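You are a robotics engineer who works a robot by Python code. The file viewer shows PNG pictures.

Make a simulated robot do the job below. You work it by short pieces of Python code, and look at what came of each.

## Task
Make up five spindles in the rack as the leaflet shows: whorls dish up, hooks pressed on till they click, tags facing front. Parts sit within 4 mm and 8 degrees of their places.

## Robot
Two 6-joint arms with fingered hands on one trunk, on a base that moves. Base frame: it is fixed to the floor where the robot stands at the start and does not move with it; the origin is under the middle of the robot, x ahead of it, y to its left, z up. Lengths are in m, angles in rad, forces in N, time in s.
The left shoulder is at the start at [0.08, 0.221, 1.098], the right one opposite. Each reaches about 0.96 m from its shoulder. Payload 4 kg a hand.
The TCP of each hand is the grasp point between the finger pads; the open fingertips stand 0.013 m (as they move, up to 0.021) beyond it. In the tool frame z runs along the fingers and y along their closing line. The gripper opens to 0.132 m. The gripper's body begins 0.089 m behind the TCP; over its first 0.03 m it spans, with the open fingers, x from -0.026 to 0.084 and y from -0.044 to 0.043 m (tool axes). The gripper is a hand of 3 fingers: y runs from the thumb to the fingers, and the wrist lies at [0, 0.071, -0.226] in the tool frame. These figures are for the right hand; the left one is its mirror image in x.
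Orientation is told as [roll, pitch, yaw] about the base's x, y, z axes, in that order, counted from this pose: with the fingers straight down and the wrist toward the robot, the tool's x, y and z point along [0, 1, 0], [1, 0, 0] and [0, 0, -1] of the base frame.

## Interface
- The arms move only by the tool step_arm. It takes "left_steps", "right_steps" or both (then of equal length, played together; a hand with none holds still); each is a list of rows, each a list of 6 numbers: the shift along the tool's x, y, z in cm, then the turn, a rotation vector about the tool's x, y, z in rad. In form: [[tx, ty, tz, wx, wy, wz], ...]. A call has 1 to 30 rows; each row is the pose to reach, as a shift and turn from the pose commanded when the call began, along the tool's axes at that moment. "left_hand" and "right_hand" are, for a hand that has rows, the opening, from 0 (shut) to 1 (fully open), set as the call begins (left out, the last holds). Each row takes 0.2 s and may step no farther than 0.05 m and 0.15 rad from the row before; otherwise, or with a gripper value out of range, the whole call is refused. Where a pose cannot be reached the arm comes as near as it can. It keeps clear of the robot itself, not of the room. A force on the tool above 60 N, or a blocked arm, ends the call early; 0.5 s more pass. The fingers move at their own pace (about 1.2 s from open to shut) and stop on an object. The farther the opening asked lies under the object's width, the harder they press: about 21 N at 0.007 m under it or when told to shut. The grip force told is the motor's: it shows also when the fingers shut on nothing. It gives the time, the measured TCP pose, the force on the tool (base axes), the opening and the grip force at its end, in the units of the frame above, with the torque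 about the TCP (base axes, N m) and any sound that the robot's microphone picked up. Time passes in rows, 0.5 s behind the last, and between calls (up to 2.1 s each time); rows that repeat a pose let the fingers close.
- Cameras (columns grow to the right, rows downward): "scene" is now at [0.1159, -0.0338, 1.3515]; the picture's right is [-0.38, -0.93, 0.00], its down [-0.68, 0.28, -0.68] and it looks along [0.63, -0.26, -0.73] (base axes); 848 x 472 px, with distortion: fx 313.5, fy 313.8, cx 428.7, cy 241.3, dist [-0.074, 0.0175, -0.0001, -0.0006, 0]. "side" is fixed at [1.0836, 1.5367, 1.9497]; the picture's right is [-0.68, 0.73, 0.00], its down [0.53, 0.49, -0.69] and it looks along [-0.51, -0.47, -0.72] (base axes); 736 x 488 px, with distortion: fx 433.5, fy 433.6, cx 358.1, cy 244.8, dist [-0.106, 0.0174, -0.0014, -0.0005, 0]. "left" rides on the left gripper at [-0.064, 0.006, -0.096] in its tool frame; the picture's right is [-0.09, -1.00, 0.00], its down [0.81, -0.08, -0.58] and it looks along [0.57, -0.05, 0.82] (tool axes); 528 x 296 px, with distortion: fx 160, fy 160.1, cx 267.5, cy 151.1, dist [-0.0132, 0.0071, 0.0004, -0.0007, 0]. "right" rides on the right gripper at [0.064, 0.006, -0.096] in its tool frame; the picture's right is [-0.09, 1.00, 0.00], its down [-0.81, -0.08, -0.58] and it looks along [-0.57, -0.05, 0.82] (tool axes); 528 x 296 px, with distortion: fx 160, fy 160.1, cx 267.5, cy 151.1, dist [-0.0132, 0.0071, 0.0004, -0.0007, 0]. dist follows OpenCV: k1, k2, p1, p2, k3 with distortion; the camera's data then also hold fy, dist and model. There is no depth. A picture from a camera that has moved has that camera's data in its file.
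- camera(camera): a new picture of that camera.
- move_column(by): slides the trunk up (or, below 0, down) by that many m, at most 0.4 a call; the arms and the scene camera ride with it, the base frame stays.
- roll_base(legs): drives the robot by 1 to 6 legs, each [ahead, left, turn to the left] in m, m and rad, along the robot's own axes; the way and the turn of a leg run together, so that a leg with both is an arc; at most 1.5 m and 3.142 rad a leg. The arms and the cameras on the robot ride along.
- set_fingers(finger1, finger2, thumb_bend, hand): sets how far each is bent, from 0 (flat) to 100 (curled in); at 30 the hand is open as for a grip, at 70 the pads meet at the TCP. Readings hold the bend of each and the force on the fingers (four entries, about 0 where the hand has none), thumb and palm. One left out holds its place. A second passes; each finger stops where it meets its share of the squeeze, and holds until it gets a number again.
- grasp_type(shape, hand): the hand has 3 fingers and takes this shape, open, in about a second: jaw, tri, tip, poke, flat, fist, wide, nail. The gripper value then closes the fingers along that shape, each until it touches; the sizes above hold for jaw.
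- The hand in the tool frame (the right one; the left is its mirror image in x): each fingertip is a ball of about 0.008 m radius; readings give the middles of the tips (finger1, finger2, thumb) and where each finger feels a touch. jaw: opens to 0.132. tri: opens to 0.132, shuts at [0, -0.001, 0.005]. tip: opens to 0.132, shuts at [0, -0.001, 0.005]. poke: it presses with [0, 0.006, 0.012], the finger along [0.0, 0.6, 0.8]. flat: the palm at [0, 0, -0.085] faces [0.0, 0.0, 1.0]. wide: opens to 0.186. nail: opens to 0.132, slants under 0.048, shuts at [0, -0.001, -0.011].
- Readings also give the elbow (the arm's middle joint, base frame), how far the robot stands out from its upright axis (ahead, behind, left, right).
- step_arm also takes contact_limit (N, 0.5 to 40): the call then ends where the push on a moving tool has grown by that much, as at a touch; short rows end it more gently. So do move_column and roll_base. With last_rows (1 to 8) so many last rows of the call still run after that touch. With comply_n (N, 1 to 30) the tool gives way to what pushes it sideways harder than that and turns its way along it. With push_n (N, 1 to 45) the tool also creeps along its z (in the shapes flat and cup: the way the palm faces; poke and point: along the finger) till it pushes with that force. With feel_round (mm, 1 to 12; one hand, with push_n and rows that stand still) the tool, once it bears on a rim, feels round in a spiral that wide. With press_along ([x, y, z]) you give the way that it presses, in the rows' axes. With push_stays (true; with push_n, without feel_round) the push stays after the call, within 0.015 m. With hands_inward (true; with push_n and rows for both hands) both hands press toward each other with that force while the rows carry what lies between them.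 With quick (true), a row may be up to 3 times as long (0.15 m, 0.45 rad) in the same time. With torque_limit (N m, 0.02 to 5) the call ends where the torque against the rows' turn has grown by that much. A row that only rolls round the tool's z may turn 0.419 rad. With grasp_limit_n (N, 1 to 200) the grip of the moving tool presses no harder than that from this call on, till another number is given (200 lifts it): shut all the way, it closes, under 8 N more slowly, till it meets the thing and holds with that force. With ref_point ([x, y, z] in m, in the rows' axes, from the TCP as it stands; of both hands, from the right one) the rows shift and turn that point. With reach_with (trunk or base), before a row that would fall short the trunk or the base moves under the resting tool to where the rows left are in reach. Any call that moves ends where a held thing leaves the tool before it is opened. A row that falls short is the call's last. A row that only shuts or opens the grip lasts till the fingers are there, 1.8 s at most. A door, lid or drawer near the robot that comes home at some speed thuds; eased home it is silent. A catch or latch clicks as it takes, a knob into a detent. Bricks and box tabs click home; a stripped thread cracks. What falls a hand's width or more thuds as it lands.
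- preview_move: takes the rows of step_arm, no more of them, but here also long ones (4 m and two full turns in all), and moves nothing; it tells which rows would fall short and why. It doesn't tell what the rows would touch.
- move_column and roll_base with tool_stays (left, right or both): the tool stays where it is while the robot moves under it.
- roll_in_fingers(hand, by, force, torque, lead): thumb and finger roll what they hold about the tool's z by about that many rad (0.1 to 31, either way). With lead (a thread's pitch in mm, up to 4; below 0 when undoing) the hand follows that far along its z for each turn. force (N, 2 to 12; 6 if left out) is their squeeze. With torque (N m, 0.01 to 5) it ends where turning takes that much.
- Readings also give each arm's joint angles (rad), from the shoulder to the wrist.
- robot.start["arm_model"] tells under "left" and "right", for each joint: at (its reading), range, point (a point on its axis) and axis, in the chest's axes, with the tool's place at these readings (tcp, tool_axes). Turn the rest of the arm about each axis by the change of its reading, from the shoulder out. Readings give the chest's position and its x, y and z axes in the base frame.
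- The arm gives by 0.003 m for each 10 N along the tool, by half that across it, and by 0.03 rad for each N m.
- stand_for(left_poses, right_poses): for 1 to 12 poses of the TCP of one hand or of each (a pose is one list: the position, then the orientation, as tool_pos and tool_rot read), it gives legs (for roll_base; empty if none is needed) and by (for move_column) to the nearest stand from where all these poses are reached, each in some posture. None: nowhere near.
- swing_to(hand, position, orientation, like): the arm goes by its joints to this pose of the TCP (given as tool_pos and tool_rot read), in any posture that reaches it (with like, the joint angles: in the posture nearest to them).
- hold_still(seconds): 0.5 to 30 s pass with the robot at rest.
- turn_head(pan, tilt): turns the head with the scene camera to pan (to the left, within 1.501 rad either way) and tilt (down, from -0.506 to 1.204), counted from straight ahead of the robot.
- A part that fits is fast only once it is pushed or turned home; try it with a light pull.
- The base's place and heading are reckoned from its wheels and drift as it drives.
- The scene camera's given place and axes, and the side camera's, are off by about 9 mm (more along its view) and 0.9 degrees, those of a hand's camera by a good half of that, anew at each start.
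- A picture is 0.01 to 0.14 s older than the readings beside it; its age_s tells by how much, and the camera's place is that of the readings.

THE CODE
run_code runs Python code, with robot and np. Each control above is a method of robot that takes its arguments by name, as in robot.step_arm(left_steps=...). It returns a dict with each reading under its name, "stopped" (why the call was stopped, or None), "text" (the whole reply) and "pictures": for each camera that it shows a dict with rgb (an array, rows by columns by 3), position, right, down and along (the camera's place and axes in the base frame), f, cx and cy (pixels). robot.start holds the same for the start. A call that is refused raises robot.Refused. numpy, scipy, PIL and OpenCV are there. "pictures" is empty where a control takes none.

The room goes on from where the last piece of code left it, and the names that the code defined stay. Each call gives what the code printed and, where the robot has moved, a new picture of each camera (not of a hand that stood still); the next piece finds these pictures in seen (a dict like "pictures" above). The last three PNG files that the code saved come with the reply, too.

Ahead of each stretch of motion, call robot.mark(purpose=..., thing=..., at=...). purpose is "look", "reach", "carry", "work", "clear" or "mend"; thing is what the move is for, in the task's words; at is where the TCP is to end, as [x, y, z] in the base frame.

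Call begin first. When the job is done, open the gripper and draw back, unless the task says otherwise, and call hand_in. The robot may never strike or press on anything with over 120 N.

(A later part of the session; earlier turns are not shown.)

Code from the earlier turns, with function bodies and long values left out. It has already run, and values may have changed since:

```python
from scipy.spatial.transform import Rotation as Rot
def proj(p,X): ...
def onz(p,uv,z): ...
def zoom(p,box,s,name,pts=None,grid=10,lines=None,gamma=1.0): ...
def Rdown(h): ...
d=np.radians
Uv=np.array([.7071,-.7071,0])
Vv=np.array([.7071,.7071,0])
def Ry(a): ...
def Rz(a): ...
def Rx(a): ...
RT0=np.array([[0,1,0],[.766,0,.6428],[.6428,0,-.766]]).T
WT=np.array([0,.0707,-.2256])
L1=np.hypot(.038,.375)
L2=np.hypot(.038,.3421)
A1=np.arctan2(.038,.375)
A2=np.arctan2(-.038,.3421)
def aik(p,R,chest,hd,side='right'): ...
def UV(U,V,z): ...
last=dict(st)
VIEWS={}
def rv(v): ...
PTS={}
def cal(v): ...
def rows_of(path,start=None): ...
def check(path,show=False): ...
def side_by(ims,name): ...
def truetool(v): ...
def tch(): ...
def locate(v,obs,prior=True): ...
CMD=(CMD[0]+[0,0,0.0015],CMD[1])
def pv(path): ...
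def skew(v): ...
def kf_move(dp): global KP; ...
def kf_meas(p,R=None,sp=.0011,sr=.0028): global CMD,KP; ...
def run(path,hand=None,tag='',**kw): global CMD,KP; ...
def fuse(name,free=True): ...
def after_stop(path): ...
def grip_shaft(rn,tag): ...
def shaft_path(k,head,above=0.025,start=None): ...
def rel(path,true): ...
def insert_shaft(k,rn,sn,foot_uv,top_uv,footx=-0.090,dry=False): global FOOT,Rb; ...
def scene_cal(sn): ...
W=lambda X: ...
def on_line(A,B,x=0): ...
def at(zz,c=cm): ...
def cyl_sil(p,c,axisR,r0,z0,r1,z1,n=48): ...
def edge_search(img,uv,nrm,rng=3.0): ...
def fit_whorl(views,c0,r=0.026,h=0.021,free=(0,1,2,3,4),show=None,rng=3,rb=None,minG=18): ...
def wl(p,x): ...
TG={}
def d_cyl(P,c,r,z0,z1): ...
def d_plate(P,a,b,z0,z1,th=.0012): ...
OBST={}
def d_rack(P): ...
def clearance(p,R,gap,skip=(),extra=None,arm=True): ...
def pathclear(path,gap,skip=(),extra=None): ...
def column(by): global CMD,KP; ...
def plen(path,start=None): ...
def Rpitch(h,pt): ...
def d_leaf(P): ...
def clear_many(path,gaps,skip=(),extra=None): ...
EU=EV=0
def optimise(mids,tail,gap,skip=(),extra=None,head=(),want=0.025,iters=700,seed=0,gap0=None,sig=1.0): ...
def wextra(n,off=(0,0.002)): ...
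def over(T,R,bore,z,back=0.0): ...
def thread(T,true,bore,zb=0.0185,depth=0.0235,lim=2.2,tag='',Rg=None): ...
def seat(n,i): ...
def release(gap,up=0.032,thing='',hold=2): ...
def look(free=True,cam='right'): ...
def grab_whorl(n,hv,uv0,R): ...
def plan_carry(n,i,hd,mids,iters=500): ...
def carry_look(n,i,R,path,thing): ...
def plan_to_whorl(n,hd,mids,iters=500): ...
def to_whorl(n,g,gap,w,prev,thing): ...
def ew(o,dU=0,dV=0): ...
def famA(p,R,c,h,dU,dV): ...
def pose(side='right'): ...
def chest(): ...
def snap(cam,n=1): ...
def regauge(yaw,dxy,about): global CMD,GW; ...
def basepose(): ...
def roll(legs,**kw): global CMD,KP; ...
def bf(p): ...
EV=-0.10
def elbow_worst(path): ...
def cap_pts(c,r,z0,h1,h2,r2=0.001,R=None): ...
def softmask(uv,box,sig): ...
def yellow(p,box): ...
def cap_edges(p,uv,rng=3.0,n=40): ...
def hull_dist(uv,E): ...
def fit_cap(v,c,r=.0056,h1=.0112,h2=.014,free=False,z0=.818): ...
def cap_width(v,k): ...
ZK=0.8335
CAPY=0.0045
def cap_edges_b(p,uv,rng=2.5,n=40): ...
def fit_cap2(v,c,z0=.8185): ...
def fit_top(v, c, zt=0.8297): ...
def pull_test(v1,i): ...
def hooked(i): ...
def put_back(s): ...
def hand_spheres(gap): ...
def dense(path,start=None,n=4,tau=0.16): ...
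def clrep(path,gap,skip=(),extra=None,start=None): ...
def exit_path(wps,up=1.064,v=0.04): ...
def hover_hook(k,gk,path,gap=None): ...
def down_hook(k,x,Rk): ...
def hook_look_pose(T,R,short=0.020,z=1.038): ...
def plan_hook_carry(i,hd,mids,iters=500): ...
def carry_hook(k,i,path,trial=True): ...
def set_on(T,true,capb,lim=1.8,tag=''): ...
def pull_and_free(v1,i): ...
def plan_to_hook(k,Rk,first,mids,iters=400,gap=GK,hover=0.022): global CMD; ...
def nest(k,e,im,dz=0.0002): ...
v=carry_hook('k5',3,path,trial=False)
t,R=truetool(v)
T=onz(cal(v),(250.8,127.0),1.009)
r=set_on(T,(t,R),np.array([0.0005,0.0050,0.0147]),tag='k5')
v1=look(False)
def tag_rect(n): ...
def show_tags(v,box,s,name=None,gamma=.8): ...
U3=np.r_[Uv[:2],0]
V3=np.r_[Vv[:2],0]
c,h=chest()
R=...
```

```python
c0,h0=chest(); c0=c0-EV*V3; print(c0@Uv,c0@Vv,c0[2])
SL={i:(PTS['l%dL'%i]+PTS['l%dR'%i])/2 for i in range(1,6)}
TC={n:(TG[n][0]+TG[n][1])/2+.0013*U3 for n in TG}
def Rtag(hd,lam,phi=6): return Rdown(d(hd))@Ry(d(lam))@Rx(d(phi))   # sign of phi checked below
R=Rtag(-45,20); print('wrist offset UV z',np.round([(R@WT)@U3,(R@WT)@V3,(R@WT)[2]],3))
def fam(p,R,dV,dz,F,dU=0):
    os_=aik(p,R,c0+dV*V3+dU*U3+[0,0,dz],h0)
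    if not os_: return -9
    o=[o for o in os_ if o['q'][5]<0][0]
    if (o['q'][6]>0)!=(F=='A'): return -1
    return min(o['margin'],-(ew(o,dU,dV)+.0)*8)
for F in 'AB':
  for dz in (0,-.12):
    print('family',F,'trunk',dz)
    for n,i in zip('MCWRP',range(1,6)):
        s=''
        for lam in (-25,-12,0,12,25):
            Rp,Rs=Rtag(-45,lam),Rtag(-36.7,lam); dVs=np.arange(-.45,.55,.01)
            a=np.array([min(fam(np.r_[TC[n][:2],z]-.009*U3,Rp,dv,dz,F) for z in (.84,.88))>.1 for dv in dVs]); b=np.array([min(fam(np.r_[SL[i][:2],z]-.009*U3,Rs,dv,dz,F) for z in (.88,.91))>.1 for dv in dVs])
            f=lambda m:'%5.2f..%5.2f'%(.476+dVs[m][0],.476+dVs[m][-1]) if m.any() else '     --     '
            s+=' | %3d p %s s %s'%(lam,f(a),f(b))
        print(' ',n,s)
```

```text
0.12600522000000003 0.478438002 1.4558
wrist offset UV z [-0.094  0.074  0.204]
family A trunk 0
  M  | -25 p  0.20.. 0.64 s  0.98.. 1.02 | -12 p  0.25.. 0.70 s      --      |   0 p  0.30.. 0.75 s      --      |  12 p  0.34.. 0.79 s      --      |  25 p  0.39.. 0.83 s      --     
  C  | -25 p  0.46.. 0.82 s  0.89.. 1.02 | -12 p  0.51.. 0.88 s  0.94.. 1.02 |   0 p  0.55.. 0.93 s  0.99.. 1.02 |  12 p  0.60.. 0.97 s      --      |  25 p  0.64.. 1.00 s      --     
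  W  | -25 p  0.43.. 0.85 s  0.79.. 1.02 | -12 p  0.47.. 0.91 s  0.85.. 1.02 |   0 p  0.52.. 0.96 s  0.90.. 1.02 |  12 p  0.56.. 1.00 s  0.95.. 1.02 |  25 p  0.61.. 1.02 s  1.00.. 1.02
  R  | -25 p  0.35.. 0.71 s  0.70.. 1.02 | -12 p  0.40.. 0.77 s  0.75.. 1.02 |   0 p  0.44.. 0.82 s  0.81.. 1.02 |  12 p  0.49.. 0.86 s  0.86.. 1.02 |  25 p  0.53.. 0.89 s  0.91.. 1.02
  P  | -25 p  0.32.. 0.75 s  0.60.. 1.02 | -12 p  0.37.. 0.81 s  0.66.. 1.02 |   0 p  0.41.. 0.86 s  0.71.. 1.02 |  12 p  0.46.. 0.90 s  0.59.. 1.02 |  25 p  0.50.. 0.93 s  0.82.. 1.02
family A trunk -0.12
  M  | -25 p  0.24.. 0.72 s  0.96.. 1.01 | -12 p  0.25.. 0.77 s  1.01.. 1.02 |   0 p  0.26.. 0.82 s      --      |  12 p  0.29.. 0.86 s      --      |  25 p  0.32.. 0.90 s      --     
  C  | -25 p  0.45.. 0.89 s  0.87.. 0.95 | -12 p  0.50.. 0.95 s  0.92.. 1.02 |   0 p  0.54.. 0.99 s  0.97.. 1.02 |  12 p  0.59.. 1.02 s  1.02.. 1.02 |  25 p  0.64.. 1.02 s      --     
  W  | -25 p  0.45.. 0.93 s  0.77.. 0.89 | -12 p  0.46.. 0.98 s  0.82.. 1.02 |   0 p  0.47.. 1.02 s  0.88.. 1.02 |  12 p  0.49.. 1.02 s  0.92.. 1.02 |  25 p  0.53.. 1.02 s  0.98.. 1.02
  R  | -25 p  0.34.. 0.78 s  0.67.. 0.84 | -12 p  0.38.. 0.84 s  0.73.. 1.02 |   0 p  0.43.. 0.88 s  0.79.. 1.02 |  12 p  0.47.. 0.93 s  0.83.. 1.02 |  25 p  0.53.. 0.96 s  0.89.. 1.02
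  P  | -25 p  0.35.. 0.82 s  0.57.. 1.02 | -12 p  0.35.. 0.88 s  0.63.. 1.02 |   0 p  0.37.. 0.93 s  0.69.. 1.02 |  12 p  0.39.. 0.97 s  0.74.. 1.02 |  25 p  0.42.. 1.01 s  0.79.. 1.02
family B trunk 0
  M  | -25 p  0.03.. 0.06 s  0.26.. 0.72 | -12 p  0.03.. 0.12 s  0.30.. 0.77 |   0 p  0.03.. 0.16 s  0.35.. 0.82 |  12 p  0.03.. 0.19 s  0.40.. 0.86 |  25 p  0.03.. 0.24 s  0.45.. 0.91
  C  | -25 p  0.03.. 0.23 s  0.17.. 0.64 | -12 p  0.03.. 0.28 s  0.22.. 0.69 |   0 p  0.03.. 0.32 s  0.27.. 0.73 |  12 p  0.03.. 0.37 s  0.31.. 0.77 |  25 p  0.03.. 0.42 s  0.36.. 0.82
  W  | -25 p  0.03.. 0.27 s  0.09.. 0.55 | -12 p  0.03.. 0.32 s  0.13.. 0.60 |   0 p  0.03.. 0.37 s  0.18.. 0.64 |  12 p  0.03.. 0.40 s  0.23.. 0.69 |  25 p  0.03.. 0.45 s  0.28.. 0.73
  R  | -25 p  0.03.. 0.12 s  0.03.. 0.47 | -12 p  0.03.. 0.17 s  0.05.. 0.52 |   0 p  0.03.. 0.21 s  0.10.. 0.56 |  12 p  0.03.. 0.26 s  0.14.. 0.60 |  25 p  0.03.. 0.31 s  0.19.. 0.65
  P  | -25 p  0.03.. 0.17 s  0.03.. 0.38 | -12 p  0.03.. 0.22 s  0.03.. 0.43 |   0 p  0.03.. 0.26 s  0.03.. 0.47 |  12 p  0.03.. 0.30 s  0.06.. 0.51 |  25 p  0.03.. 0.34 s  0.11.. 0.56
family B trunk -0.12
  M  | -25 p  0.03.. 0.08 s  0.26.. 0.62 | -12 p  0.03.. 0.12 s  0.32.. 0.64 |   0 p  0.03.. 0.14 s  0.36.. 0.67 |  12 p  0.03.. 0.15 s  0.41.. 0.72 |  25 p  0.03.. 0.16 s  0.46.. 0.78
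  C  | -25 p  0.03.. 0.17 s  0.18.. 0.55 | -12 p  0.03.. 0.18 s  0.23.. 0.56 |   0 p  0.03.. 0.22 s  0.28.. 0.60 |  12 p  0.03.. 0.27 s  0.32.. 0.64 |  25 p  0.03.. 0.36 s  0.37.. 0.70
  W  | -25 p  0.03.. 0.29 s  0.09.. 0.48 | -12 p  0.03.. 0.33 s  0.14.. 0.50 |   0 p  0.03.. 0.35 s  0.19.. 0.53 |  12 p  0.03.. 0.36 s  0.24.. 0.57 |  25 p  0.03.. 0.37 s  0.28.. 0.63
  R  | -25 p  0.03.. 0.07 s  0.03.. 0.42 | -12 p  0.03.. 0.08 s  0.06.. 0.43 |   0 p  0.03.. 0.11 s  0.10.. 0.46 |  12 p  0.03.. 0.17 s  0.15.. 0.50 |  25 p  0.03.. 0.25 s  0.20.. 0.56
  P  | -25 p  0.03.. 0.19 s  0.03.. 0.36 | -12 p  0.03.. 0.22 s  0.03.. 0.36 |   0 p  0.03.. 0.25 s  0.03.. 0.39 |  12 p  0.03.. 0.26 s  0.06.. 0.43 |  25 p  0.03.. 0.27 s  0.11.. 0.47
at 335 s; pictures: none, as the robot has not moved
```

```python
HK3=-146; RK=Rdown(d(HK3)); GK3=0.014
for ox in (0,.001,.002):
    gg=np.r_[PTS['k3'][:2],.8322]-RK@[0,CAPY,0]+ox*U3
    print(ox,[('%.1f'%(1000*cl[0]),cl[1]) for cl in [min(clearance(gg+[0,0,z],RK,gp,skip=('k3',),arm=False) for z in (0,.005,.01,.015,.02)) for gp in (.002,.008,.014)]])
gk=np.r_[PTS['k3'][:2],ZK]-RK@[0,CAPY,0]+.001*U3
print('x axis',RK[:,0]@U3,RK[:,0]@V3)
from scipy.interpolate import PchipInterpolator as PC
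def twirl(prm,n=33):
    s=np.linspace(0,1,n+1)[1:]; e=.12; vel=np.clip(np.minimum(np.linspace(0,1,400),1-np.linspace(0,1,400))/e,0.05,1); cs=np.cumsum(vel); u=np.interp(s,np.linspace(0,1,400),cs/cs[-1])
    k=[0,.15,.4,.65,.85,1]; p0=np.r_[CMD[0][:2],1.064]; p1=gk+[0,0,.045]
    U=PC(k,[p0@U3,p0@U3+.02,prm[0],prm[1],prm[2],p1@U3])(u); V=PC(k,[p0@V3,p0@V3-.07,prm[3],prm[4],p1@V3+.01,p1@V3])(u); Zz=PC(k,[p0[2],1.075,prm[5],prm[6],prm[7],p1[2]])(u)
    H=PC([0,.92,1],[28,360+HK3-1,360+HK3])(u); Pt=PC(k,[0,prm[8],prm[9],prm[10],prm[11],0])(u); out=[]
    for a,b,z,hh,pt in zip(U,V,Zz,H,Pt):
        ang=np.arctan2(b-.155,a-.197); ax=np.cos(ang)*V3-np.sin(ang)*U3
        out.append((UV(a,b,z),rv(-ax*d(pt))@Rdown(d(hh))))
    return out
prm=np.array([.58,.55,.50,.29,.14,1.07,.99,.915,12,38,32,12.])
path=twirl(prm); check(path,True); clrep(path,GK3,skip=('k3',),start=(np.r_[CMD[0][:2],1.064],CMD[1]))
print(np.round([np.linalg.norm(Rot.from_matrix(a[1].T@b[1]).as_rotvec()) for a,b in zip(path,path[1:])],2))
```

```text
0 [('1.3', 'tR'), ('3.6', 'tR'), ('3.1', 'tR')]
0.001 [('2.2', 'tR'), ('4.4', 'tR'), ('4.1', 'tR')]
0.002 [('3.1', 'tR'), ('5.1', 'tR'), ('5.1', 'tR')]
x axis -0.981617769597835 0.19080716550950494
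[0.521 0.507 1.065] [-0.74  0.23  0.    2.04  0.34 -1.64  2.73] E [0.29 0.24 1.1 ] W [0.5  0.44 1.29]
[0.523 0.501 1.066] [-0.72  0.22  0.    2.05  0.41 -1.66  2.64] E [0.29 0.24 1.1 ] W [0.51 0.43 1.29]
[0.526 0.492 1.068] [-0.68  0.21  0.    2.07  0.51 -1.7   2.5 ] E [0.29 0.23 1.1 ] W [0.52 0.41 1.29]
[0.53  0.478 1.071] [-0.62  0.21  0.    2.08  0.63 -1.77  2.32] E [0.3  0.23 1.1 ] W [0.53 0.39 1.29]
[0.534 0.461 1.074] [-0.57  0.2   0.    2.09  0.74 -1.87  2.12] E [0.3  0.22 1.1 ] W [0.54 0.37 1.29]
[0.539 0.444 1.075] [-0.52  0.2   0.    2.1   0.81 -1.98  1.93] E [0.3  0.21 1.1 ] W [0.54 0.36 1.29]
[0.545 0.426 1.075] [-0.47  0.19  0.    2.11  0.85 -2.08  1.73] E [0.3  0.21 1.09] W [0.55 0.34 1.29]
[0.551 0.407 1.075] [-0.43  0.17  0.    2.14  0.84 -2.17  1.51] E [0.3  0.2  1.09] W [0.55 0.32 1.3 ]
[0.558 0.386 1.074] [-0.4   0.15  0.    2.17  0.78 -2.25  1.27] E [0.29 0.2  1.09] W [0.54 0.3  1.3 ]
[0.565 0.365 1.074] [-0.37  0.12  0.    2.21  0.67 -2.31  1.02] E [0.28 0.19 1.09] W [0.54 0.29 1.3 ]
[0.572 0.344 1.073] [-0.34  0.08  0.    2.25  0.53 -2.35  0.75] E [0.27 0.18 1.09] W [0.53 0.28 1.29]
[0.577 0.323 1.072] [-0.32  0.05  0.    2.29  0.36 -2.36  0.49] E [0.26 0.18 1.08] W [0.52 0.27 1.29]
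[0.58  0.301 1.071] [-0.31  0.02  0.    2.32  0.19 -2.36  0.25] E [0.25 0.17 1.08] W [0.51 0.26 1.29]
[0.58  0.281 1.069] [-0.3   0.    0.    2.34  0.02 -2.37  0.02] E [0.24 0.17 1.08] W [0.5  0.25 1.29]
[0.578 0.259 1.063] [-0.29 -0.03  0.    2.35 -0.14 -2.35 -0.19] E [0.23 0.17 1.08] W [0.5  0.25 1.28]
[0.575 0.237 1.054] [-0.27 -0.07  0.    2.35 -0.28 -2.3  -0.38] E [0.22 0.16 1.08] W [0.49 0.24 1.27]
[0.571 0.215 1.042] [-0.26 -0.11  0.    2.35 -0.4  -2.23 -0.53] E [0.2  0.16 1.08] W [0.48 0.23 1.26]
[0.566 0.193 1.028] [-0.24 -0.16  0.    2.34 -0.49 -2.15 -0.66] E [0.18 0.15 1.08] W [0.48 0.23 1.24]
[0.56  0.173 1.014] [-0.21 -0.2   0.    2.33 -0.56 -2.07 -0.77] E [0.17 0.15 1.08] W [0.47 0.22 1.23]
[0.555 0.154 1.   ] [-0.19 -0.24  0.    2.31 -0.62 -1.99 -0.86] E [0.15 0.15 1.08] W [0.47 0.21 1.21]
[0.549 0.137 0.988] [-0.16 -0.27  0.    2.29 -0.67 -1.91 -0.94] E [0.14 0.15 1.08] W [0.46 0.2  1.2 ]
[0.542 0.121 0.975] [-0.13 -0.29  0.    2.26 -0.71 -1.86 -1.03] E [0.13 0.15 1.09] W [0.46 0.19 1.18]
[0.532 0.104 0.961] [-0.09 -0.3   0.    2.24 -0.73 -1.82 -1.13] E [0.13 0.15 1.09] W [0.46 0.18 1.17]
[0.523 0.089 0.947] [-0.04 -0.31  0.    2.2  -0.75 -1.78 -1.23] E [0.13 0.15 1.09] W [0.46 0.17 1.16]
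[0.513 0.077 0.934] [ 0.   -0.31  0.    2.17 -0.75 -1.76 -1.33] E [0.13 0.16 1.09] W [0.47 0.16 1.15]
[0.504 0.067 0.922] [ 0.04 -0.3   0.    2.14 -0.75 -1.74 -1.41] E [0.13 0.16 1.09] W [0.47 0.15 1.14]
[0.498 0.063 0.911] [ 0.07 -0.29  0.    2.11 -0.74 -1.73 -1.47] E [0.13 0.16 1.09] W [0.47 0.14 1.13]
[0.492 0.059 0.902] [ 0.09 -0.28  0.    2.08 -0.73 -1.73 -1.52] E [0.14 0.16 1.09] W [0.48 0.14 1.12]
[0.487 0.056 0.893] [ 0.11 -0.27  0.    2.05 -0.72 -1.73 -1.56] E [0.14 0.16 1.08] W [0.48 0.13 1.12]
[0.483 0.055 0.886] [ 0.12 -0.26  0.    2.02 -0.72 -1.74 -1.6 ] E [0.15 0.17 1.08] W [0.49 0.13 1.11]
[0.481 0.054 0.882] [ 0.13 -0.25  0.    2.   -0.71 -1.74 -1.62] E [0.15 0.17 1.08] W [0.49 0.13 1.11]
[0.479 0.054 0.879] [ 0.13 -0.25  0.    1.99 -0.71 -1.75 -1.63] E [0.15 0.17 1.08] W [0.49 0.12 1.1 ]
[0.479 0.054 0.879] [ 0.13 -0.24  0.    1.99 -0.71 -1.75 -1.63] E [0.15 0.17 1.08] W [0.49 0.12 1.1 ]
rows 33 margin -0.36 max joint step 0.27
rows 33 margin -0.36 max joint step 0.27
11K3 12K3 13K3 15K3 18K3 25K3 37K3 42K5 34K5 27K5 19K5 18K5 19K5 29K5 46K5 60wP 70wP 77wP 84wP 93wP 101wP 111wP 100tP 85tP 73tP 64tP 55tP 46tP 39tR 32tR 27tR 24tR 23tR | margin -0.36 elbow -0.078 rows 33
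[0.09 0.14 0.19 0.21 0.21 0.2  0.2  0.2  0.19 0.18 0.17 0.16 0.15 0.14 0.14 0.13 0.12 0.11 0.1  0.09 0.09 0.09 0.09 0.09 0.08 0.06 0.06 0.05 0.04
 0.03 0.02 0.01]
at 335 s; pictures: none, as the robot has not moved
```

```python
def afk(q,c=None,h=None):
    if c is None: c,h=chest()
    Rch=Rz(h); Sh=c+Rch@np.array([.0766,-.2207,0]); hh=-q[0]; ab=q[1]+A1; el=q[3]-A1+A2
    loc=L1*np.array([np.sin(ab),0,-np.cos(ab)])+L2*np.array([np.sin(ab+el),0,-np.cos(ab+el)]); W=Sh+Rch@Rz(hh)@loc
    R=Rch@Rz(hh)@Ry(-(q[1]+q[3]))@Rz(-q[4])@Ry(-q[5])@Rz(-q[6])@RT0
    return W-R@WT,R
c,h=chest(); p0=np.r_[CMD[0][:2],1.064]
qa=[o['q'] for o in aik(p0,CMD[1],c,h) if o['q'][5]<0][0]; pb=gk+[0,0,.05]; qb=[o['q'] for o in aik(pb,RK,c,h) if o['q'][5]<0][0]
print(qa,qb,afk(qa)[0]-p0,np.abs(afk(qb)[1]-RK).max())
def jpath(qa,qb,us,bump=np.zeros(7),shape=None):
    out=[]
    for u in us:
        uu=np.array([u]*7) if shape is None else np.array([u+s*u*(1-u) for s in shape])
        out.append(afk(qa+(qb-qa)*uu+bump*4*u*(1-u)))
    return out
us=np.linspace(0,1,21)
for a in jpath(qa,qb,us): print(np.round([a[0]@U3,a[0]@V3,a[0][2]],3),np.round(a[1][:,2]@np.c_[U3,V3,[0,0,1]],2),clearance(*a,GK3,skip=('k3',)))
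```

```text
[-0.7549  0.2284  0.      2.0394  0.3171 -1.6314  2.7579] [ 0.132  -0.2438  0.      2.0019 -0.7112 -1.759  -1.6389] [-0. -0.  0.] 2.6080352318436084e-05
[0.521 0.509 1.064] [ 0. -0. -1.] (np.float64(0.011385949895497781), 'K3')
[0.555 0.474 1.053] [ 0.14 -0.09 -0.99] (np.float64(0.02669570998195543), 'K3')
[0.586 0.439 1.045] [ 0.27 -0.18 -0.95] (np.float64(0.028154111588674494), 'wR')
[0.614 0.405 1.041] [ 0.39 -0.25 -0.89] (np.float64(0.044491760519949464), 'wP')
[0.638 0.373 1.039] [ 0.49 -0.31 -0.82] (np.float64(0.05639057006717828), 'wP')
[0.659 0.342 1.038] [ 0.58 -0.34 -0.74] (np.float64(0.06620840420201375), 'wP')
[0.675 0.315 1.038] [ 0.66 -0.36 -0.66] (np.float64(0.05321612000848108), 'K5')
[0.688 0.29  1.037] [ 0.73 -0.35 -0.59] (np.float64(0.044055439659404755), 'K5')
[0.698 0.267 1.034] [ 0.78 -0.33 -0.53] (np.float64(0.04387286034499431), 'K5')
[0.703 0.247 1.029] [ 0.82 -0.29 -0.5 ] (np.float64(0.04436349499670294), 'leaf')
[0.704 0.229 1.022] [ 0.84 -0.24 -0.48] (np.float64(0.048547200498462485), 'leaf')
[0.702 0.211 1.011] [ 0.85 -0.19 -0.49] (np.float64(0.056770451714050145), 'leaf')
[0.695 0.195 0.998] [ 0.84 -0.13 -0.53] (np.float64(0.051090976222272856), 'wP')
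[0.684 0.178 0.983] [ 0.81 -0.08 -0.58] (np.float64(0.05189685735963368), 'wP')
[0.668 0.162 0.966] [ 0.76 -0.04 -0.65] (np.float64(0.06548177225945839), 'wP')
[0.647 0.145 0.948] [ 0.69 -0.   -0.73] (np.float64(0.08812356819202036), 'wP')
[0.621 0.127 0.93 ] [ 0.59  0.02 -0.81] (np.float64(0.09030532167898811), 'c11')
[0.591 0.109 0.914] [ 0.47  0.03 -0.88] (np.float64(0.07983034886791492), 'tP')
[0.557 0.09  0.9  ] [ 0.33  0.03 -0.94] (np.float64(0.04905936763908795), 'tP')
[0.519 0.072 0.89 ] [ 0.17  0.02 -0.99] (np.float64(0.03054841208830942), 'tP')
[0.479 0.054 0.884] [ 0. -0. -1.] (np.float64(0.027785513493889254), 'tR')
at 335 s; pictures: none, as the robot has not moved
```

```python
def resample(fn,n,wmax=.147,vmax=.046,ease=1.6):
    us=np.linspace(0,1,301); P=[fn(u) for u in us]
    ds=np.array([max(np.linalg.norm(a[0]-b[0])/vmax,np.linalg.norm(Rot.from_matrix(a[1].T@b[1]).as_rotvec())/wmax) for a,b in zip(P,P[1:])]); S=np.r_[0,np.cumsum(ds)]
    print('needs rows',round(S[-1]+ease,1)); n=max(n,int(np.ceil(S[-1]+ease)))
    tt=np.linspace(0,n,600); vel=np.clip(np.minimum(tt,n-tt)/ease,0,1); s=np.cumsum(vel); s=s/s[-1]*S[-1]
    return [fn(np.interp(np.interp(k,tt,s),S,us)) for k in range(1,n+1)]
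p0=np.r_[CMD[0][:2],1.066]; qa=[o['q'] for o in aik(p0,CMD[1],c,h) if o['q'][5]<0][0]; pb=gk+[0,0,.042]; qb=[o['q'] for o in aik(pb,RK,c,h) if o['q'][5]<0][0]
bump=np.array([0,0,0,.06,0,-.17,0])
def fn(u):
    p,R=afk(qa+(qb-qa)*u+bump*4*u*(1-u)); return p+[0,0,.03*27/4*u*u*(1-u)],R
tw=resample(fn,20); tw[-1]=(pb,RK); st=(p0,CMD[1])
clrep(tw,GK3,skip=('k3',),start=st)
print(np.round([np.linalg.norm(Rot.from_matrix(a[1].T@b[1]).as_rotvec()) for a,b in zip([st]+tw,tw)],3))
print([np.round([a[0]@U3,a[0]@V3,a[0][2]],2).tolist() for a in tw[::3]])
print(robot.preview_move(right_steps=rows_of([st]+tw[:29]))['text'][:300])
```

```text
needs rows 27.4
11K3 11K3 16K3 30wR 32wR 36K5 45wP 54K5 52wP 51wP 51wP 55wP 59K5 66K5 72K5 67K5 66K5 66wP 66wP 70wP 81wP 97wP 87tP 65tP 45tP 34tP 28tP 21tR | margin 0.06 elbow -0.094 rows 28
[0.047 0.129 0.143 0.143 0.143 0.143 0.143 0.143 0.143 0.143 0.143 0.143 0.143 0.143 0.143 0.143 0.143 0.143 0.143 0.143 0.143 0.143 0.143 0.143
 0.143 0.143 0.126 0.043]
[[0.53, 0.5, 1.06], [0.59, 0.42, 1.05], [0.63, 0.34, 1.05], [0.66, 0.28, 1.06], [0.68, 0.23, 1.05], [0.67, 0.19, 1.03], [0.64, 0.15, 0.99], [0.6, 0.12, 0.95], [0.53, 0.08, 0.9], [0.48, 0.05, 0.88]]
right hand would fall short: row 28 (row 28: joint 5 at its end (1 is at the shoulder); short by 0.024 m and 5.777 rad; another posture of the arm reaches the last pose; with reach_with the robot looks for a place from which the rows are in reach)
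right fingertips at the last pose, as now bent (base
at 335 s; pictures: scene, side
```

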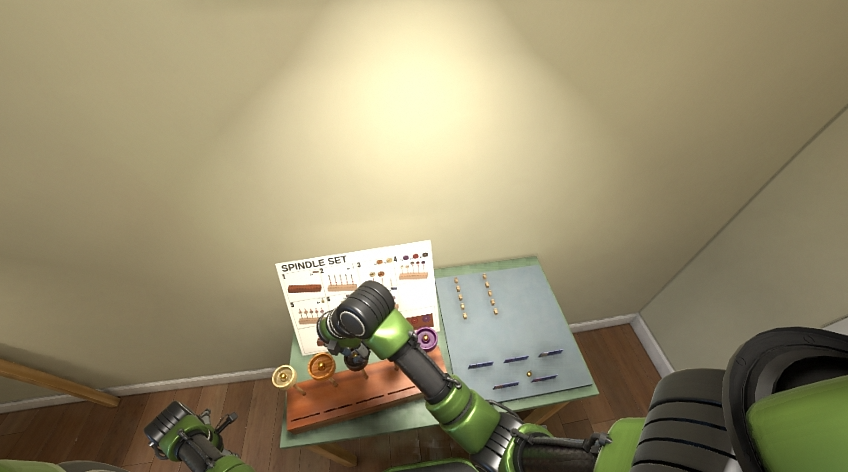

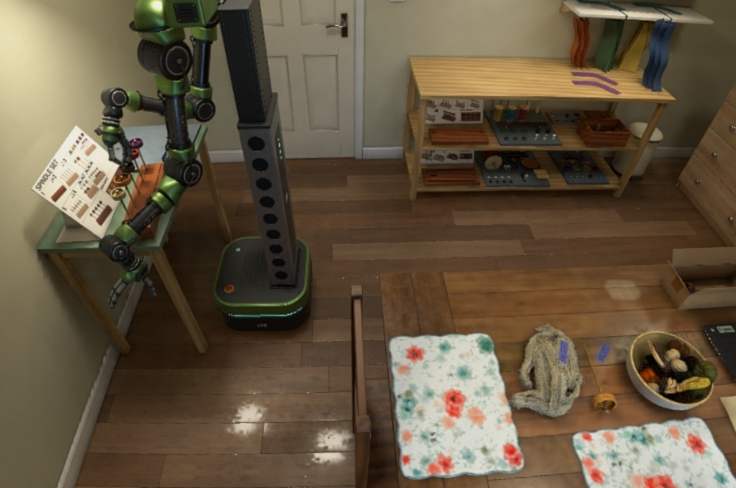

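```python
def rows_of(path,start=None):
    p0,R0_=start or CMD; out=[]; prev=np.zeros(3)
    for p,R in path:
        w=Rot.from_matrix(R0_.T@R).as_rotvec(); n=np.linalg.norm(w)
        if n>1e-6:
            w2=w*(1-2*np.pi/n)
            if np.linalg.norm(w2-prev)<np.linalg.norm(w-prev): w=w2
        prev=w; out.append(np.r_[100*R0_.T@(p-p0),w].tolist())
    return out
bump=np.array([0,0,0,.05,0,-.14,0]); tw=resample(fn,29); tw[-1]=(pb,RK); clrep(tw,GK3,skip=('k3',),start=st)
rw=np.array(rows_of(tw,st)); print(np.round(np.linalg.norm(np.diff(np.r_[np.zeros((1,6)),rw][:,3:],axis=0),axis=1),3))
print(robot.preview_move(right_steps=rows_of([st]+tw))['text'][:200])
```

```text
needs rows 27.5
11K3 11K3 16K3 30wR 31wR 38K5 45wP 55wP 54wP 53wP 53wP 55wP 56K5 61K5 70K5 70K5 67K5 65wP 65wP 66wP 72wP 84wP 101wP 85tP 62tP 43tP 33tP 27tP 21tR | margin 0.09 elbow -0.094 rows 29
[0.046 0.125 0.139 0.139 0.139 0.139 0.139 0.139 0.139 0.14  0.14  0.141 0.142 0.143 0.144 0.146 0.148 0.15  0.153 0.155 0.159 0.162 0.167 0.171
 0.176 0.181 0.187 0.169 0.058]
every row is in reach
right fingertips at the last pose, as now bent (base frame): [[0.382, -0.285, 0.87], [0.394, -0.305, 0.87], [0.367, -0.309, 0.871]]
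at 335 s; pictures: scene, side
```

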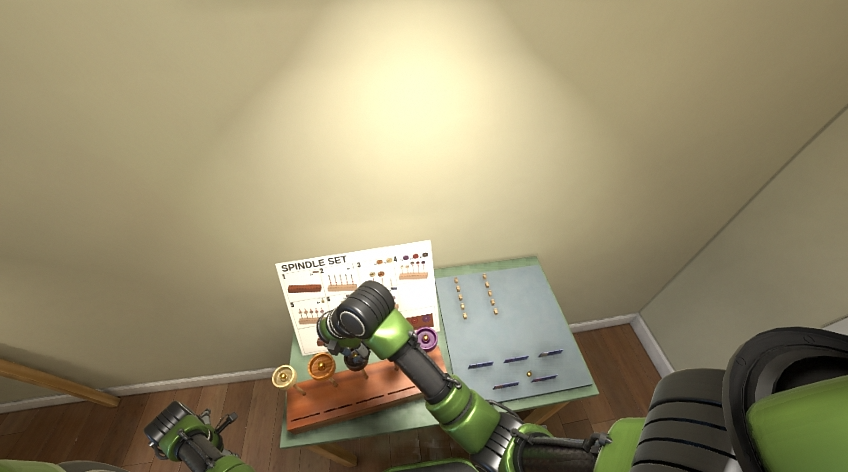

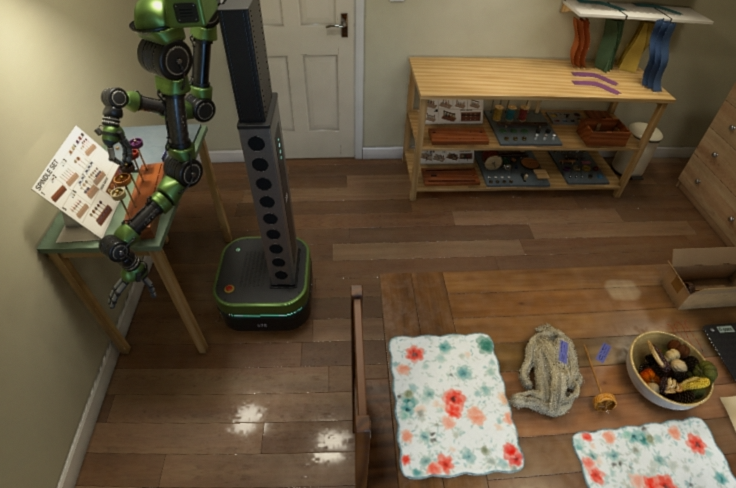

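```python
robot.mark(purpose='clear',thing='hook',at=bf(p0))
run([(np.r_[CMD[0][:2],z],CMD[1]) for z in (CMD[0][2]+.004,CMD[0][2]+.013,CMD[0][2]+.026,1.066)],hand=GK3/0.132,tag='rise')
robot.mark(purpose='reach',thing='hook',at=bf(gk))
try:
    run(tw+[tw[-1]],tag='turn to k3')
except robot.Refused as e:
    print('refused',e)
    f0=fn; run(resample(lambda u:f0(u*.55),10),tag='turn a'); b=resample(lambda u:f0(.55+u*.45),10); b[-1]=(pb,RK); run(b+[b[-1]],tag='turn b')
print(last['right_joint angles']); v=look(); p=cal(v); t,R=VIEWS[v]['tool']
xa,E=fit_top(v,PTS['k3']); xb,_=fit_cap2(v,PTS['k3']); print(v,np.round(1000*R.T@(np.r_[xa,.8297]-t),1),np.round(1000*R.T@(np.r_[xb,.8297]-t),1),np.round(1000*R.T@(np.r_[PTS['k3'][:2],.8297]-t),1))
show_tags(v,(170,40,380,190),7,'b.png',gamma=.7)
```

```text
[rise] t 336.6 stop  | pos [ 0.7273 -0.0091  1.0666] err mm [-0.9 -0.9  0.6] mrad [-3. -0. -3.] F [0.5, -0.5, 1.1] T [0.02, 0.06, -0.02] gap 0.0147 grip 0.2
[turn to k3] t 343.0 stop  | pos [ 0.3768 -0.302   0.8754] err mm [ 0.  -1.6 -0.1] mrad [ 1. -3.  3.] F [-0.5, 0.1, -0.8] T [0.0, 0.02, 0.01] gap 0.0147 grip 0.1
[0.127, -0.246, 0.0, 1.983, -0.705, -1.74, -1.623]
R88 [ 1.8  3.8 45.6] [ 0.5  3.7 45.6] [ 1.6  4.3 45.6]
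at 343 s; pictures: scene, right, side, b.png
```

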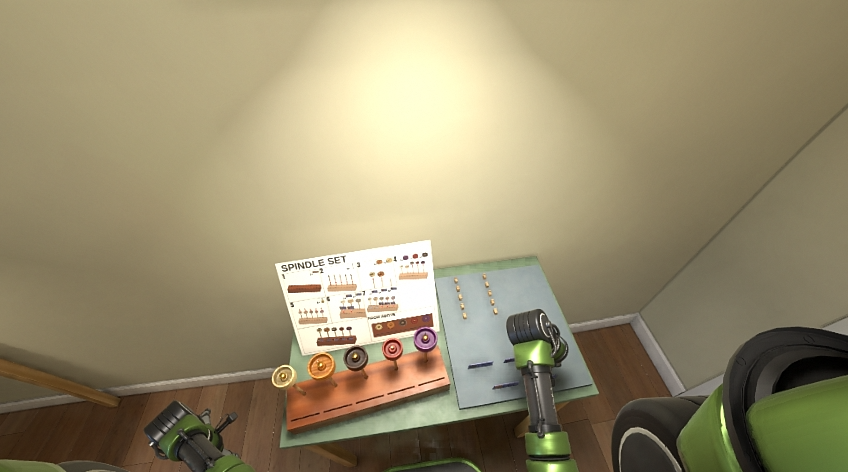

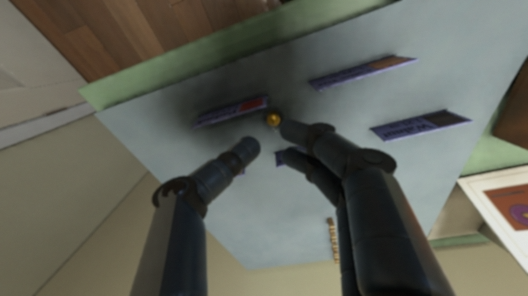

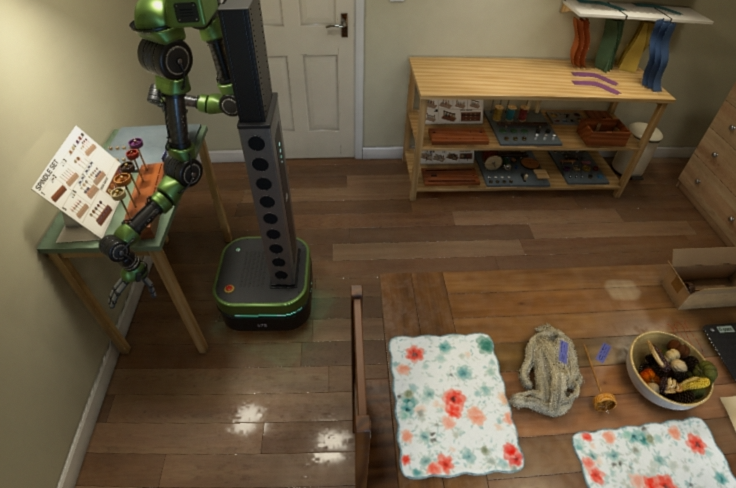

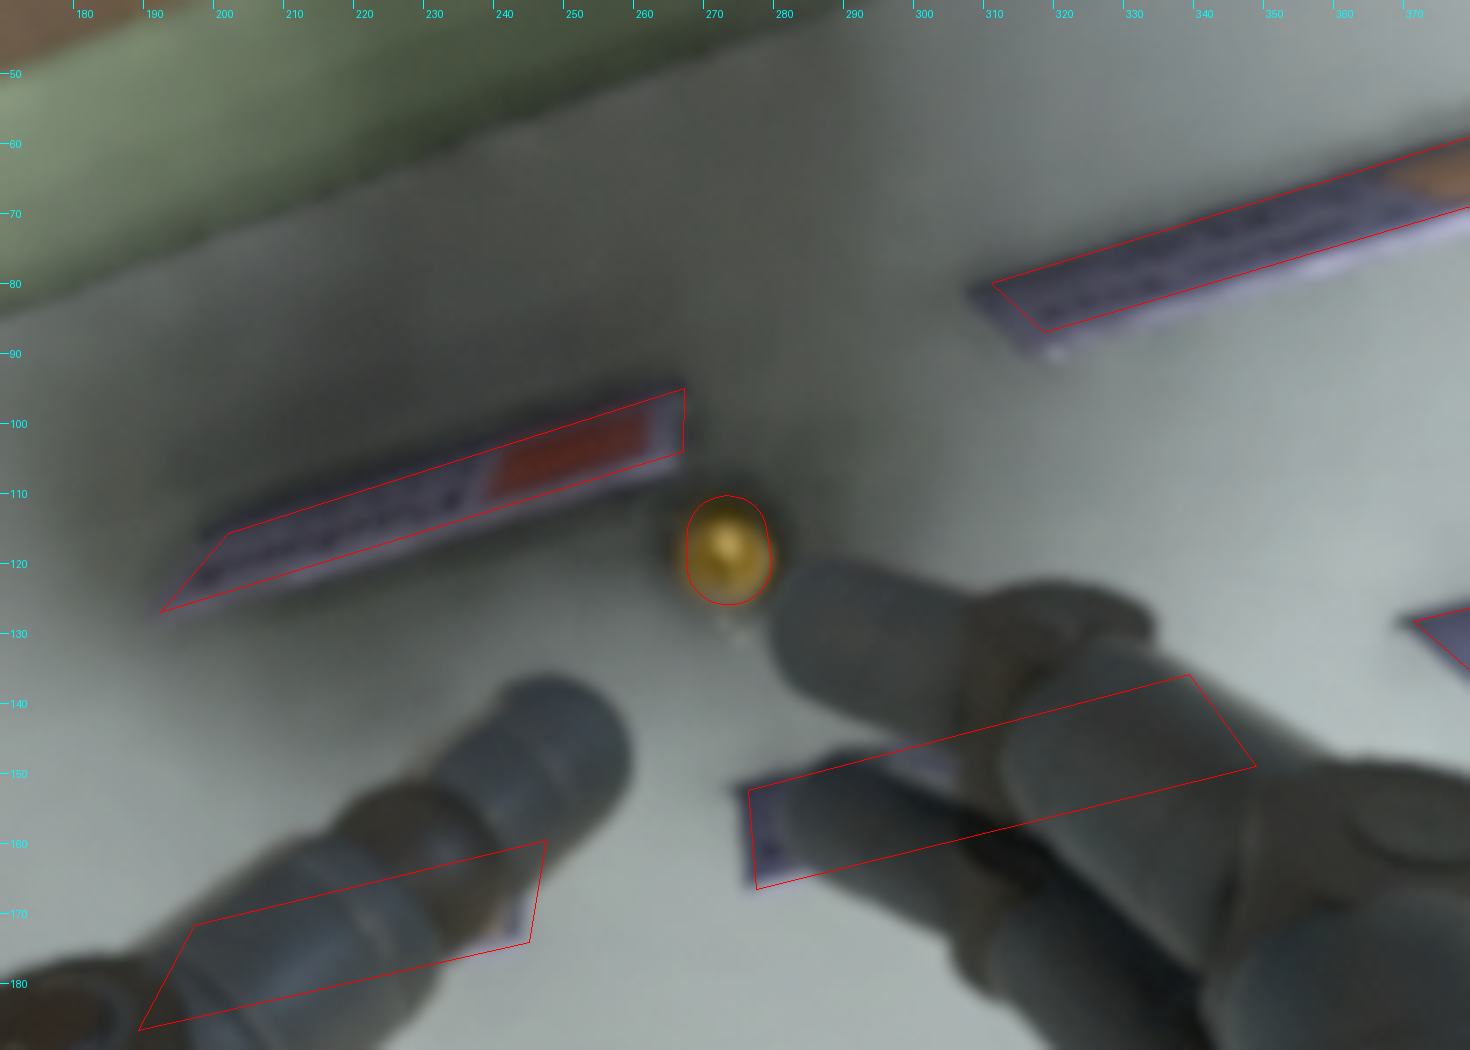

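```python
f=lambda X:np.round([X@U3,X@V3],4)
aR=onz(p,(266.6,105.4),.8437); bR=onz(p,(192.8,127.6),.8437); bC=onz(p,(317.5,89.8),.8437); aC=onz(p,(416.5,59.5),.8437); bP=onz(p,(276.6,167),.8437)
x=.4*xa+.6*xb; print('tR',f(aR),f(bR),'tC',f(aC),f(bC),'tP',f(bP),'cap',f(np.r_[x,0]))
OBST['tR']=(d_plate,aR-.0008*V3,bR,.818,.8437,.0014); OBST['tC']=(d_plate,aC,bC+.0008*V3,.818,.8437,.0014)
for hd in (-150,-146,-142,-138):
    R=Rdown(d(hd))
    for ox in (0,.001,.002):
        gg=np.r_[x,.8322]-R@[0,CAPY,0]+ox*U3
        print(hd,ox,[('%.1f'%(1000*cl[0]),cl[1]) for cl in [min(clearance(gg+[0,0,z],R,gp,skip=('k3',),arm=False) for z in (0,.005,.01,.015,.02)) for gp in (.002,.008,.0147)]])
```

```text
tR [0.4583 0.0576] [ 0.4593 -0.0099] tC [0.456  0.1657] [0.4574 0.0981] tP [0.5233 0.0492] cap [0.4792 0.0578]
-150 0 [('3.2', 'tR'), ('2.7', 'tR'), ('2.0', 'tR')]
-150 0.001 [('4.1', 'tR'), ('3.7', 'tR'), ('2.9', 'tR')]
-150 0.002 [('4.9', 'tR'), ('4.6', 'tR'), ('3.9', 'tR')]
-146 0 [('2.5', 'tR'), ('4.5', 'tR'), ('4.0', 'tR')]
-146 0.001 [('3.3', 'tR'), ('5.5', 'tR'), ('5.0', 'tR')]
-146 0.002 [('4.1', 'tR'), ('6.3', 'tR'), ('5.9', 'tR')]
-142 0 [('1.7', 'tR'), ('3.8', 'tR'), ('4.0', 'tC')]
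-142 0.001 [('2.6', 'tR'), ('4.6', 'tR'), ('4.8', 'tC')]
-142 0.002 [('3.4', 'tR'), ('5.4', 'tR'), ('5.6', 'tC')]
-138 0 [('1.0', 'tR'), ('2.9', 'tR'), ('2.6', 'tC')]
-138 0.001 [('1.9', 'tR'), ('3.7', 'tR'), ('3.3', 'tC')]
-138 0.002 [('2.8', 'tR'), ('4.5', 'tR'), ('4.1', 'tC')]
at 343 s; pictures: none, as the robot has not moved
```

```python
gk=np.r_[x,ZK]-RK@[0.0006,0.0028,0]
print([('%.1f'%(1000*cl[0]),cl[1]) for cl in [clearance(gk+[0,0,z],RK,.0147,skip=('k3',),arm=False) for z in (-.001,.005,.01,.015,.02)]])
path=[(gk+[0,0,z],RK) for z in (0.037,0.032,0.027,0.022,0.017,0.012,0.008,0.004,0.002,0.0005,-0.001,-0.002,-0.003,-0.004,-0.005,-0.006,-0.007)]
r=run(path,contact_limit=1.8,tag='down k3'); tch(); v=look(False); p=cal(v); t,R=VIEWS[v]['tool']; z0=t[2]-0.014
xa,E=fit_top(v,x,zt=z0+.0112); xb,_=fit_cap2(v,x,z0=z0); xx=.3*xa+.7*xb; e=R.T@(np.r_[xx,z0+.0112]-t); print(v,'cap in tool',np.round(1000*e,1),CMD[0])
L=softmask(proj(p,cap_pts(xx,.00565,z0,.0112,.0125)),(0,0,2,2),1)[1]
im=zoom(VIEWS[v],(255,122,295,172),14,None,lines=[L],grid=5,gamma=.6)
side_by([im,show_tags(v,(210,80,350,190),6.3,None,gamma=.6)],'b.png')
```

```text
[('4.9', 'tR'), ('6.0', 'tR'), ('7.0', 'tR'), ('8.0', 'tR'), ('9.0', 'tR')]
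[down k3] t 346.2 stop stopped in row 14 (right hand): the force on the tool change | pos [ 0.3784 -0.3018  0.8333] err mm [ 0.7 -1.8  6.8] mrad [ 0. -4.  1.] F [0.2, 0.0, 1.1] T [-0.03, 0.03, -0.01] gap 0.015 grip 0.0
touch [None, None, [0.0011, -0.0173, 0.014]] tips [[0.012, 0.0146, 0.0042], [-0.012, 0.0153, 0.004], [-0.0001, -0.0157, 0.004]] ff [0.1, 0.1, 0.1, 0.0, 1.8, 0.0] gap 0.015 grip 0.0
R89 cap in tool [1.3 3.4 2.8] [ 0.3777 -0.3     0.8333]
at 346 s; pictures: scene, right, side, b.png
```

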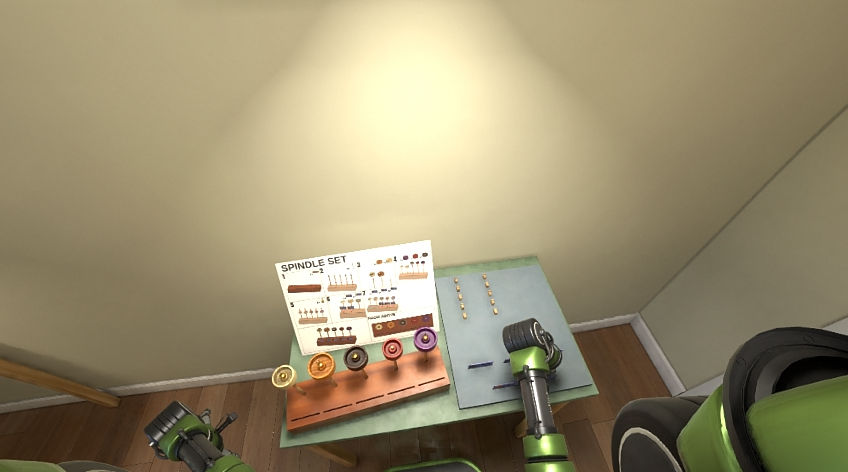

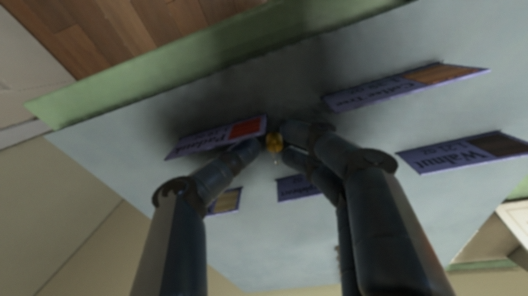

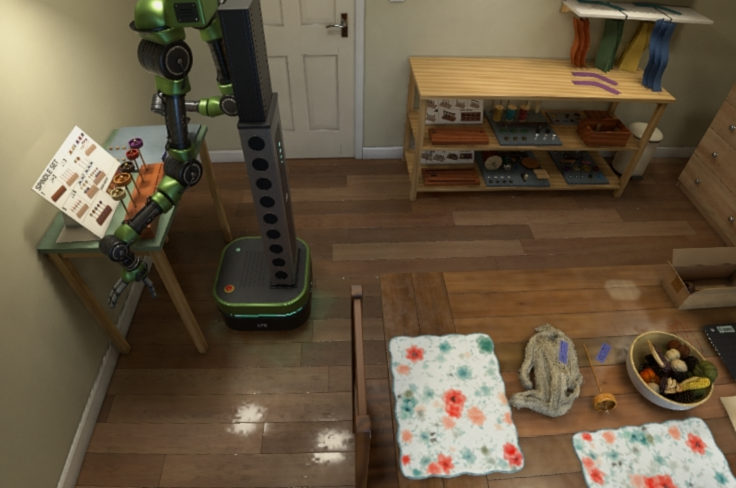

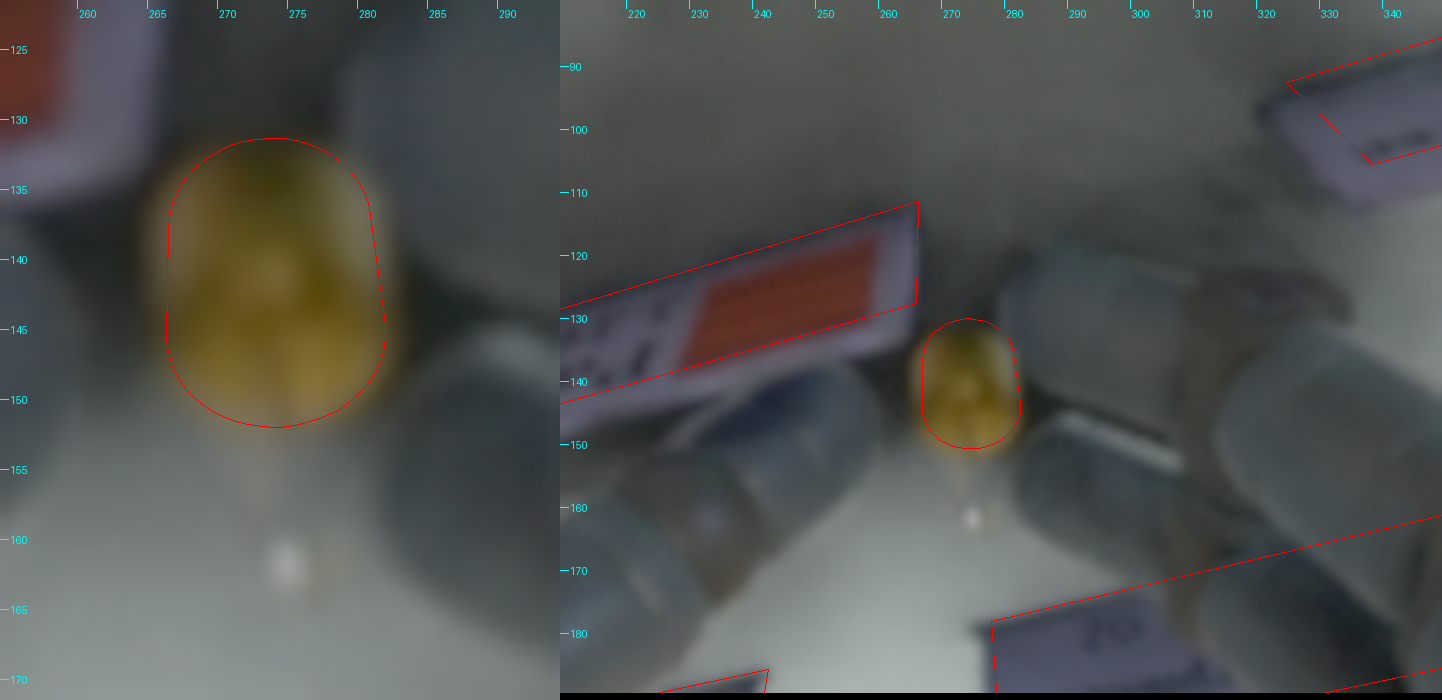

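```python
ref_k=nest('k3',np.array([0.0008,0.0037,0]),im,dz=-0.0001); OBST.pop('k3')
c,h=chest()
for hd in range(-120,-10,10):
    R=Rdown(d(hd)); print(hd,[[round(float(o['margin']),2) for o in aik(np.r_[PTS['h4'][:2],z],R,c,h) if o['q'][5]<0] for z in (1.015,1.04,1.07)],clearance(hook_look_pose(PTS['h4'],R),R,.003))
```

```text
[nest k3] t 348.6 stop  | pos [ 0.3758 -0.3017  0.8333] err mm [-1.  -1.7 -0.1] mrad [-2. -5.  1.] F [-1.4, -0.2, 2.7] T [-0.05, 0.05, 0.04] gap 0.0 grip 3.0
touch [[0.0057, 0.0059, 0.0068], [-0.0055, 0.0061, 0.0061], [0.0, -0.0053, 0.0107]] tips [[0.0116, 0.0088, 0.0062], [-0.012, 0.0076, 0.0056], [0.0003, -0.0094, 0.0038]] ff [2.4, 1.6, 0.1, 0.0, 6.1, 0.0] gap 0.0 grip 3.0
[69.0, 70.0, 70.0]
-120 [[-0.31], [-0.35], [-0.4]] (np.float64(0.01450467286945883), 'S4')
-110 [[-0.21], [-0.25], [-0.3]] (np.float64(0.01450467286945883), 'S4')
-100 [[-0.11], [-0.16], [-0.21]] (np.float64(0.01450467286945883), 'S4')
-90 [[-0.01], [-0.06], [-0.12]] (np.float64(0.01450467286945883), 'S4')
-80 [[0.08], [0.03], [-0.03]] (np.float64(0.01450467286945883), 'S4')
-70 [[0.18], [0.12], [0.06]] (np.float64(0.01450467286945883), 'S4')
-60 [[0.27], [0.21], [0.13]] (np.float64(0.01450467286945883), 'S4')
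-50 [[0.35], [0.28], [0.21]] (np.float64(0.01450467286945883), 'S4')
-40 [[0.42], [0.35], [0.27]] (np.float64(0.01450467286945883), 'S4')
-30 [[0.27], [0.25], [0.22]] (np.float64(0.01450467286945883), 'S4')
-20 [[0.1], [0.09], [0.07]] (np.float64(0.01450467286945883), 'S4')
at 349 s; pictures: scene, right, side, a.png
```

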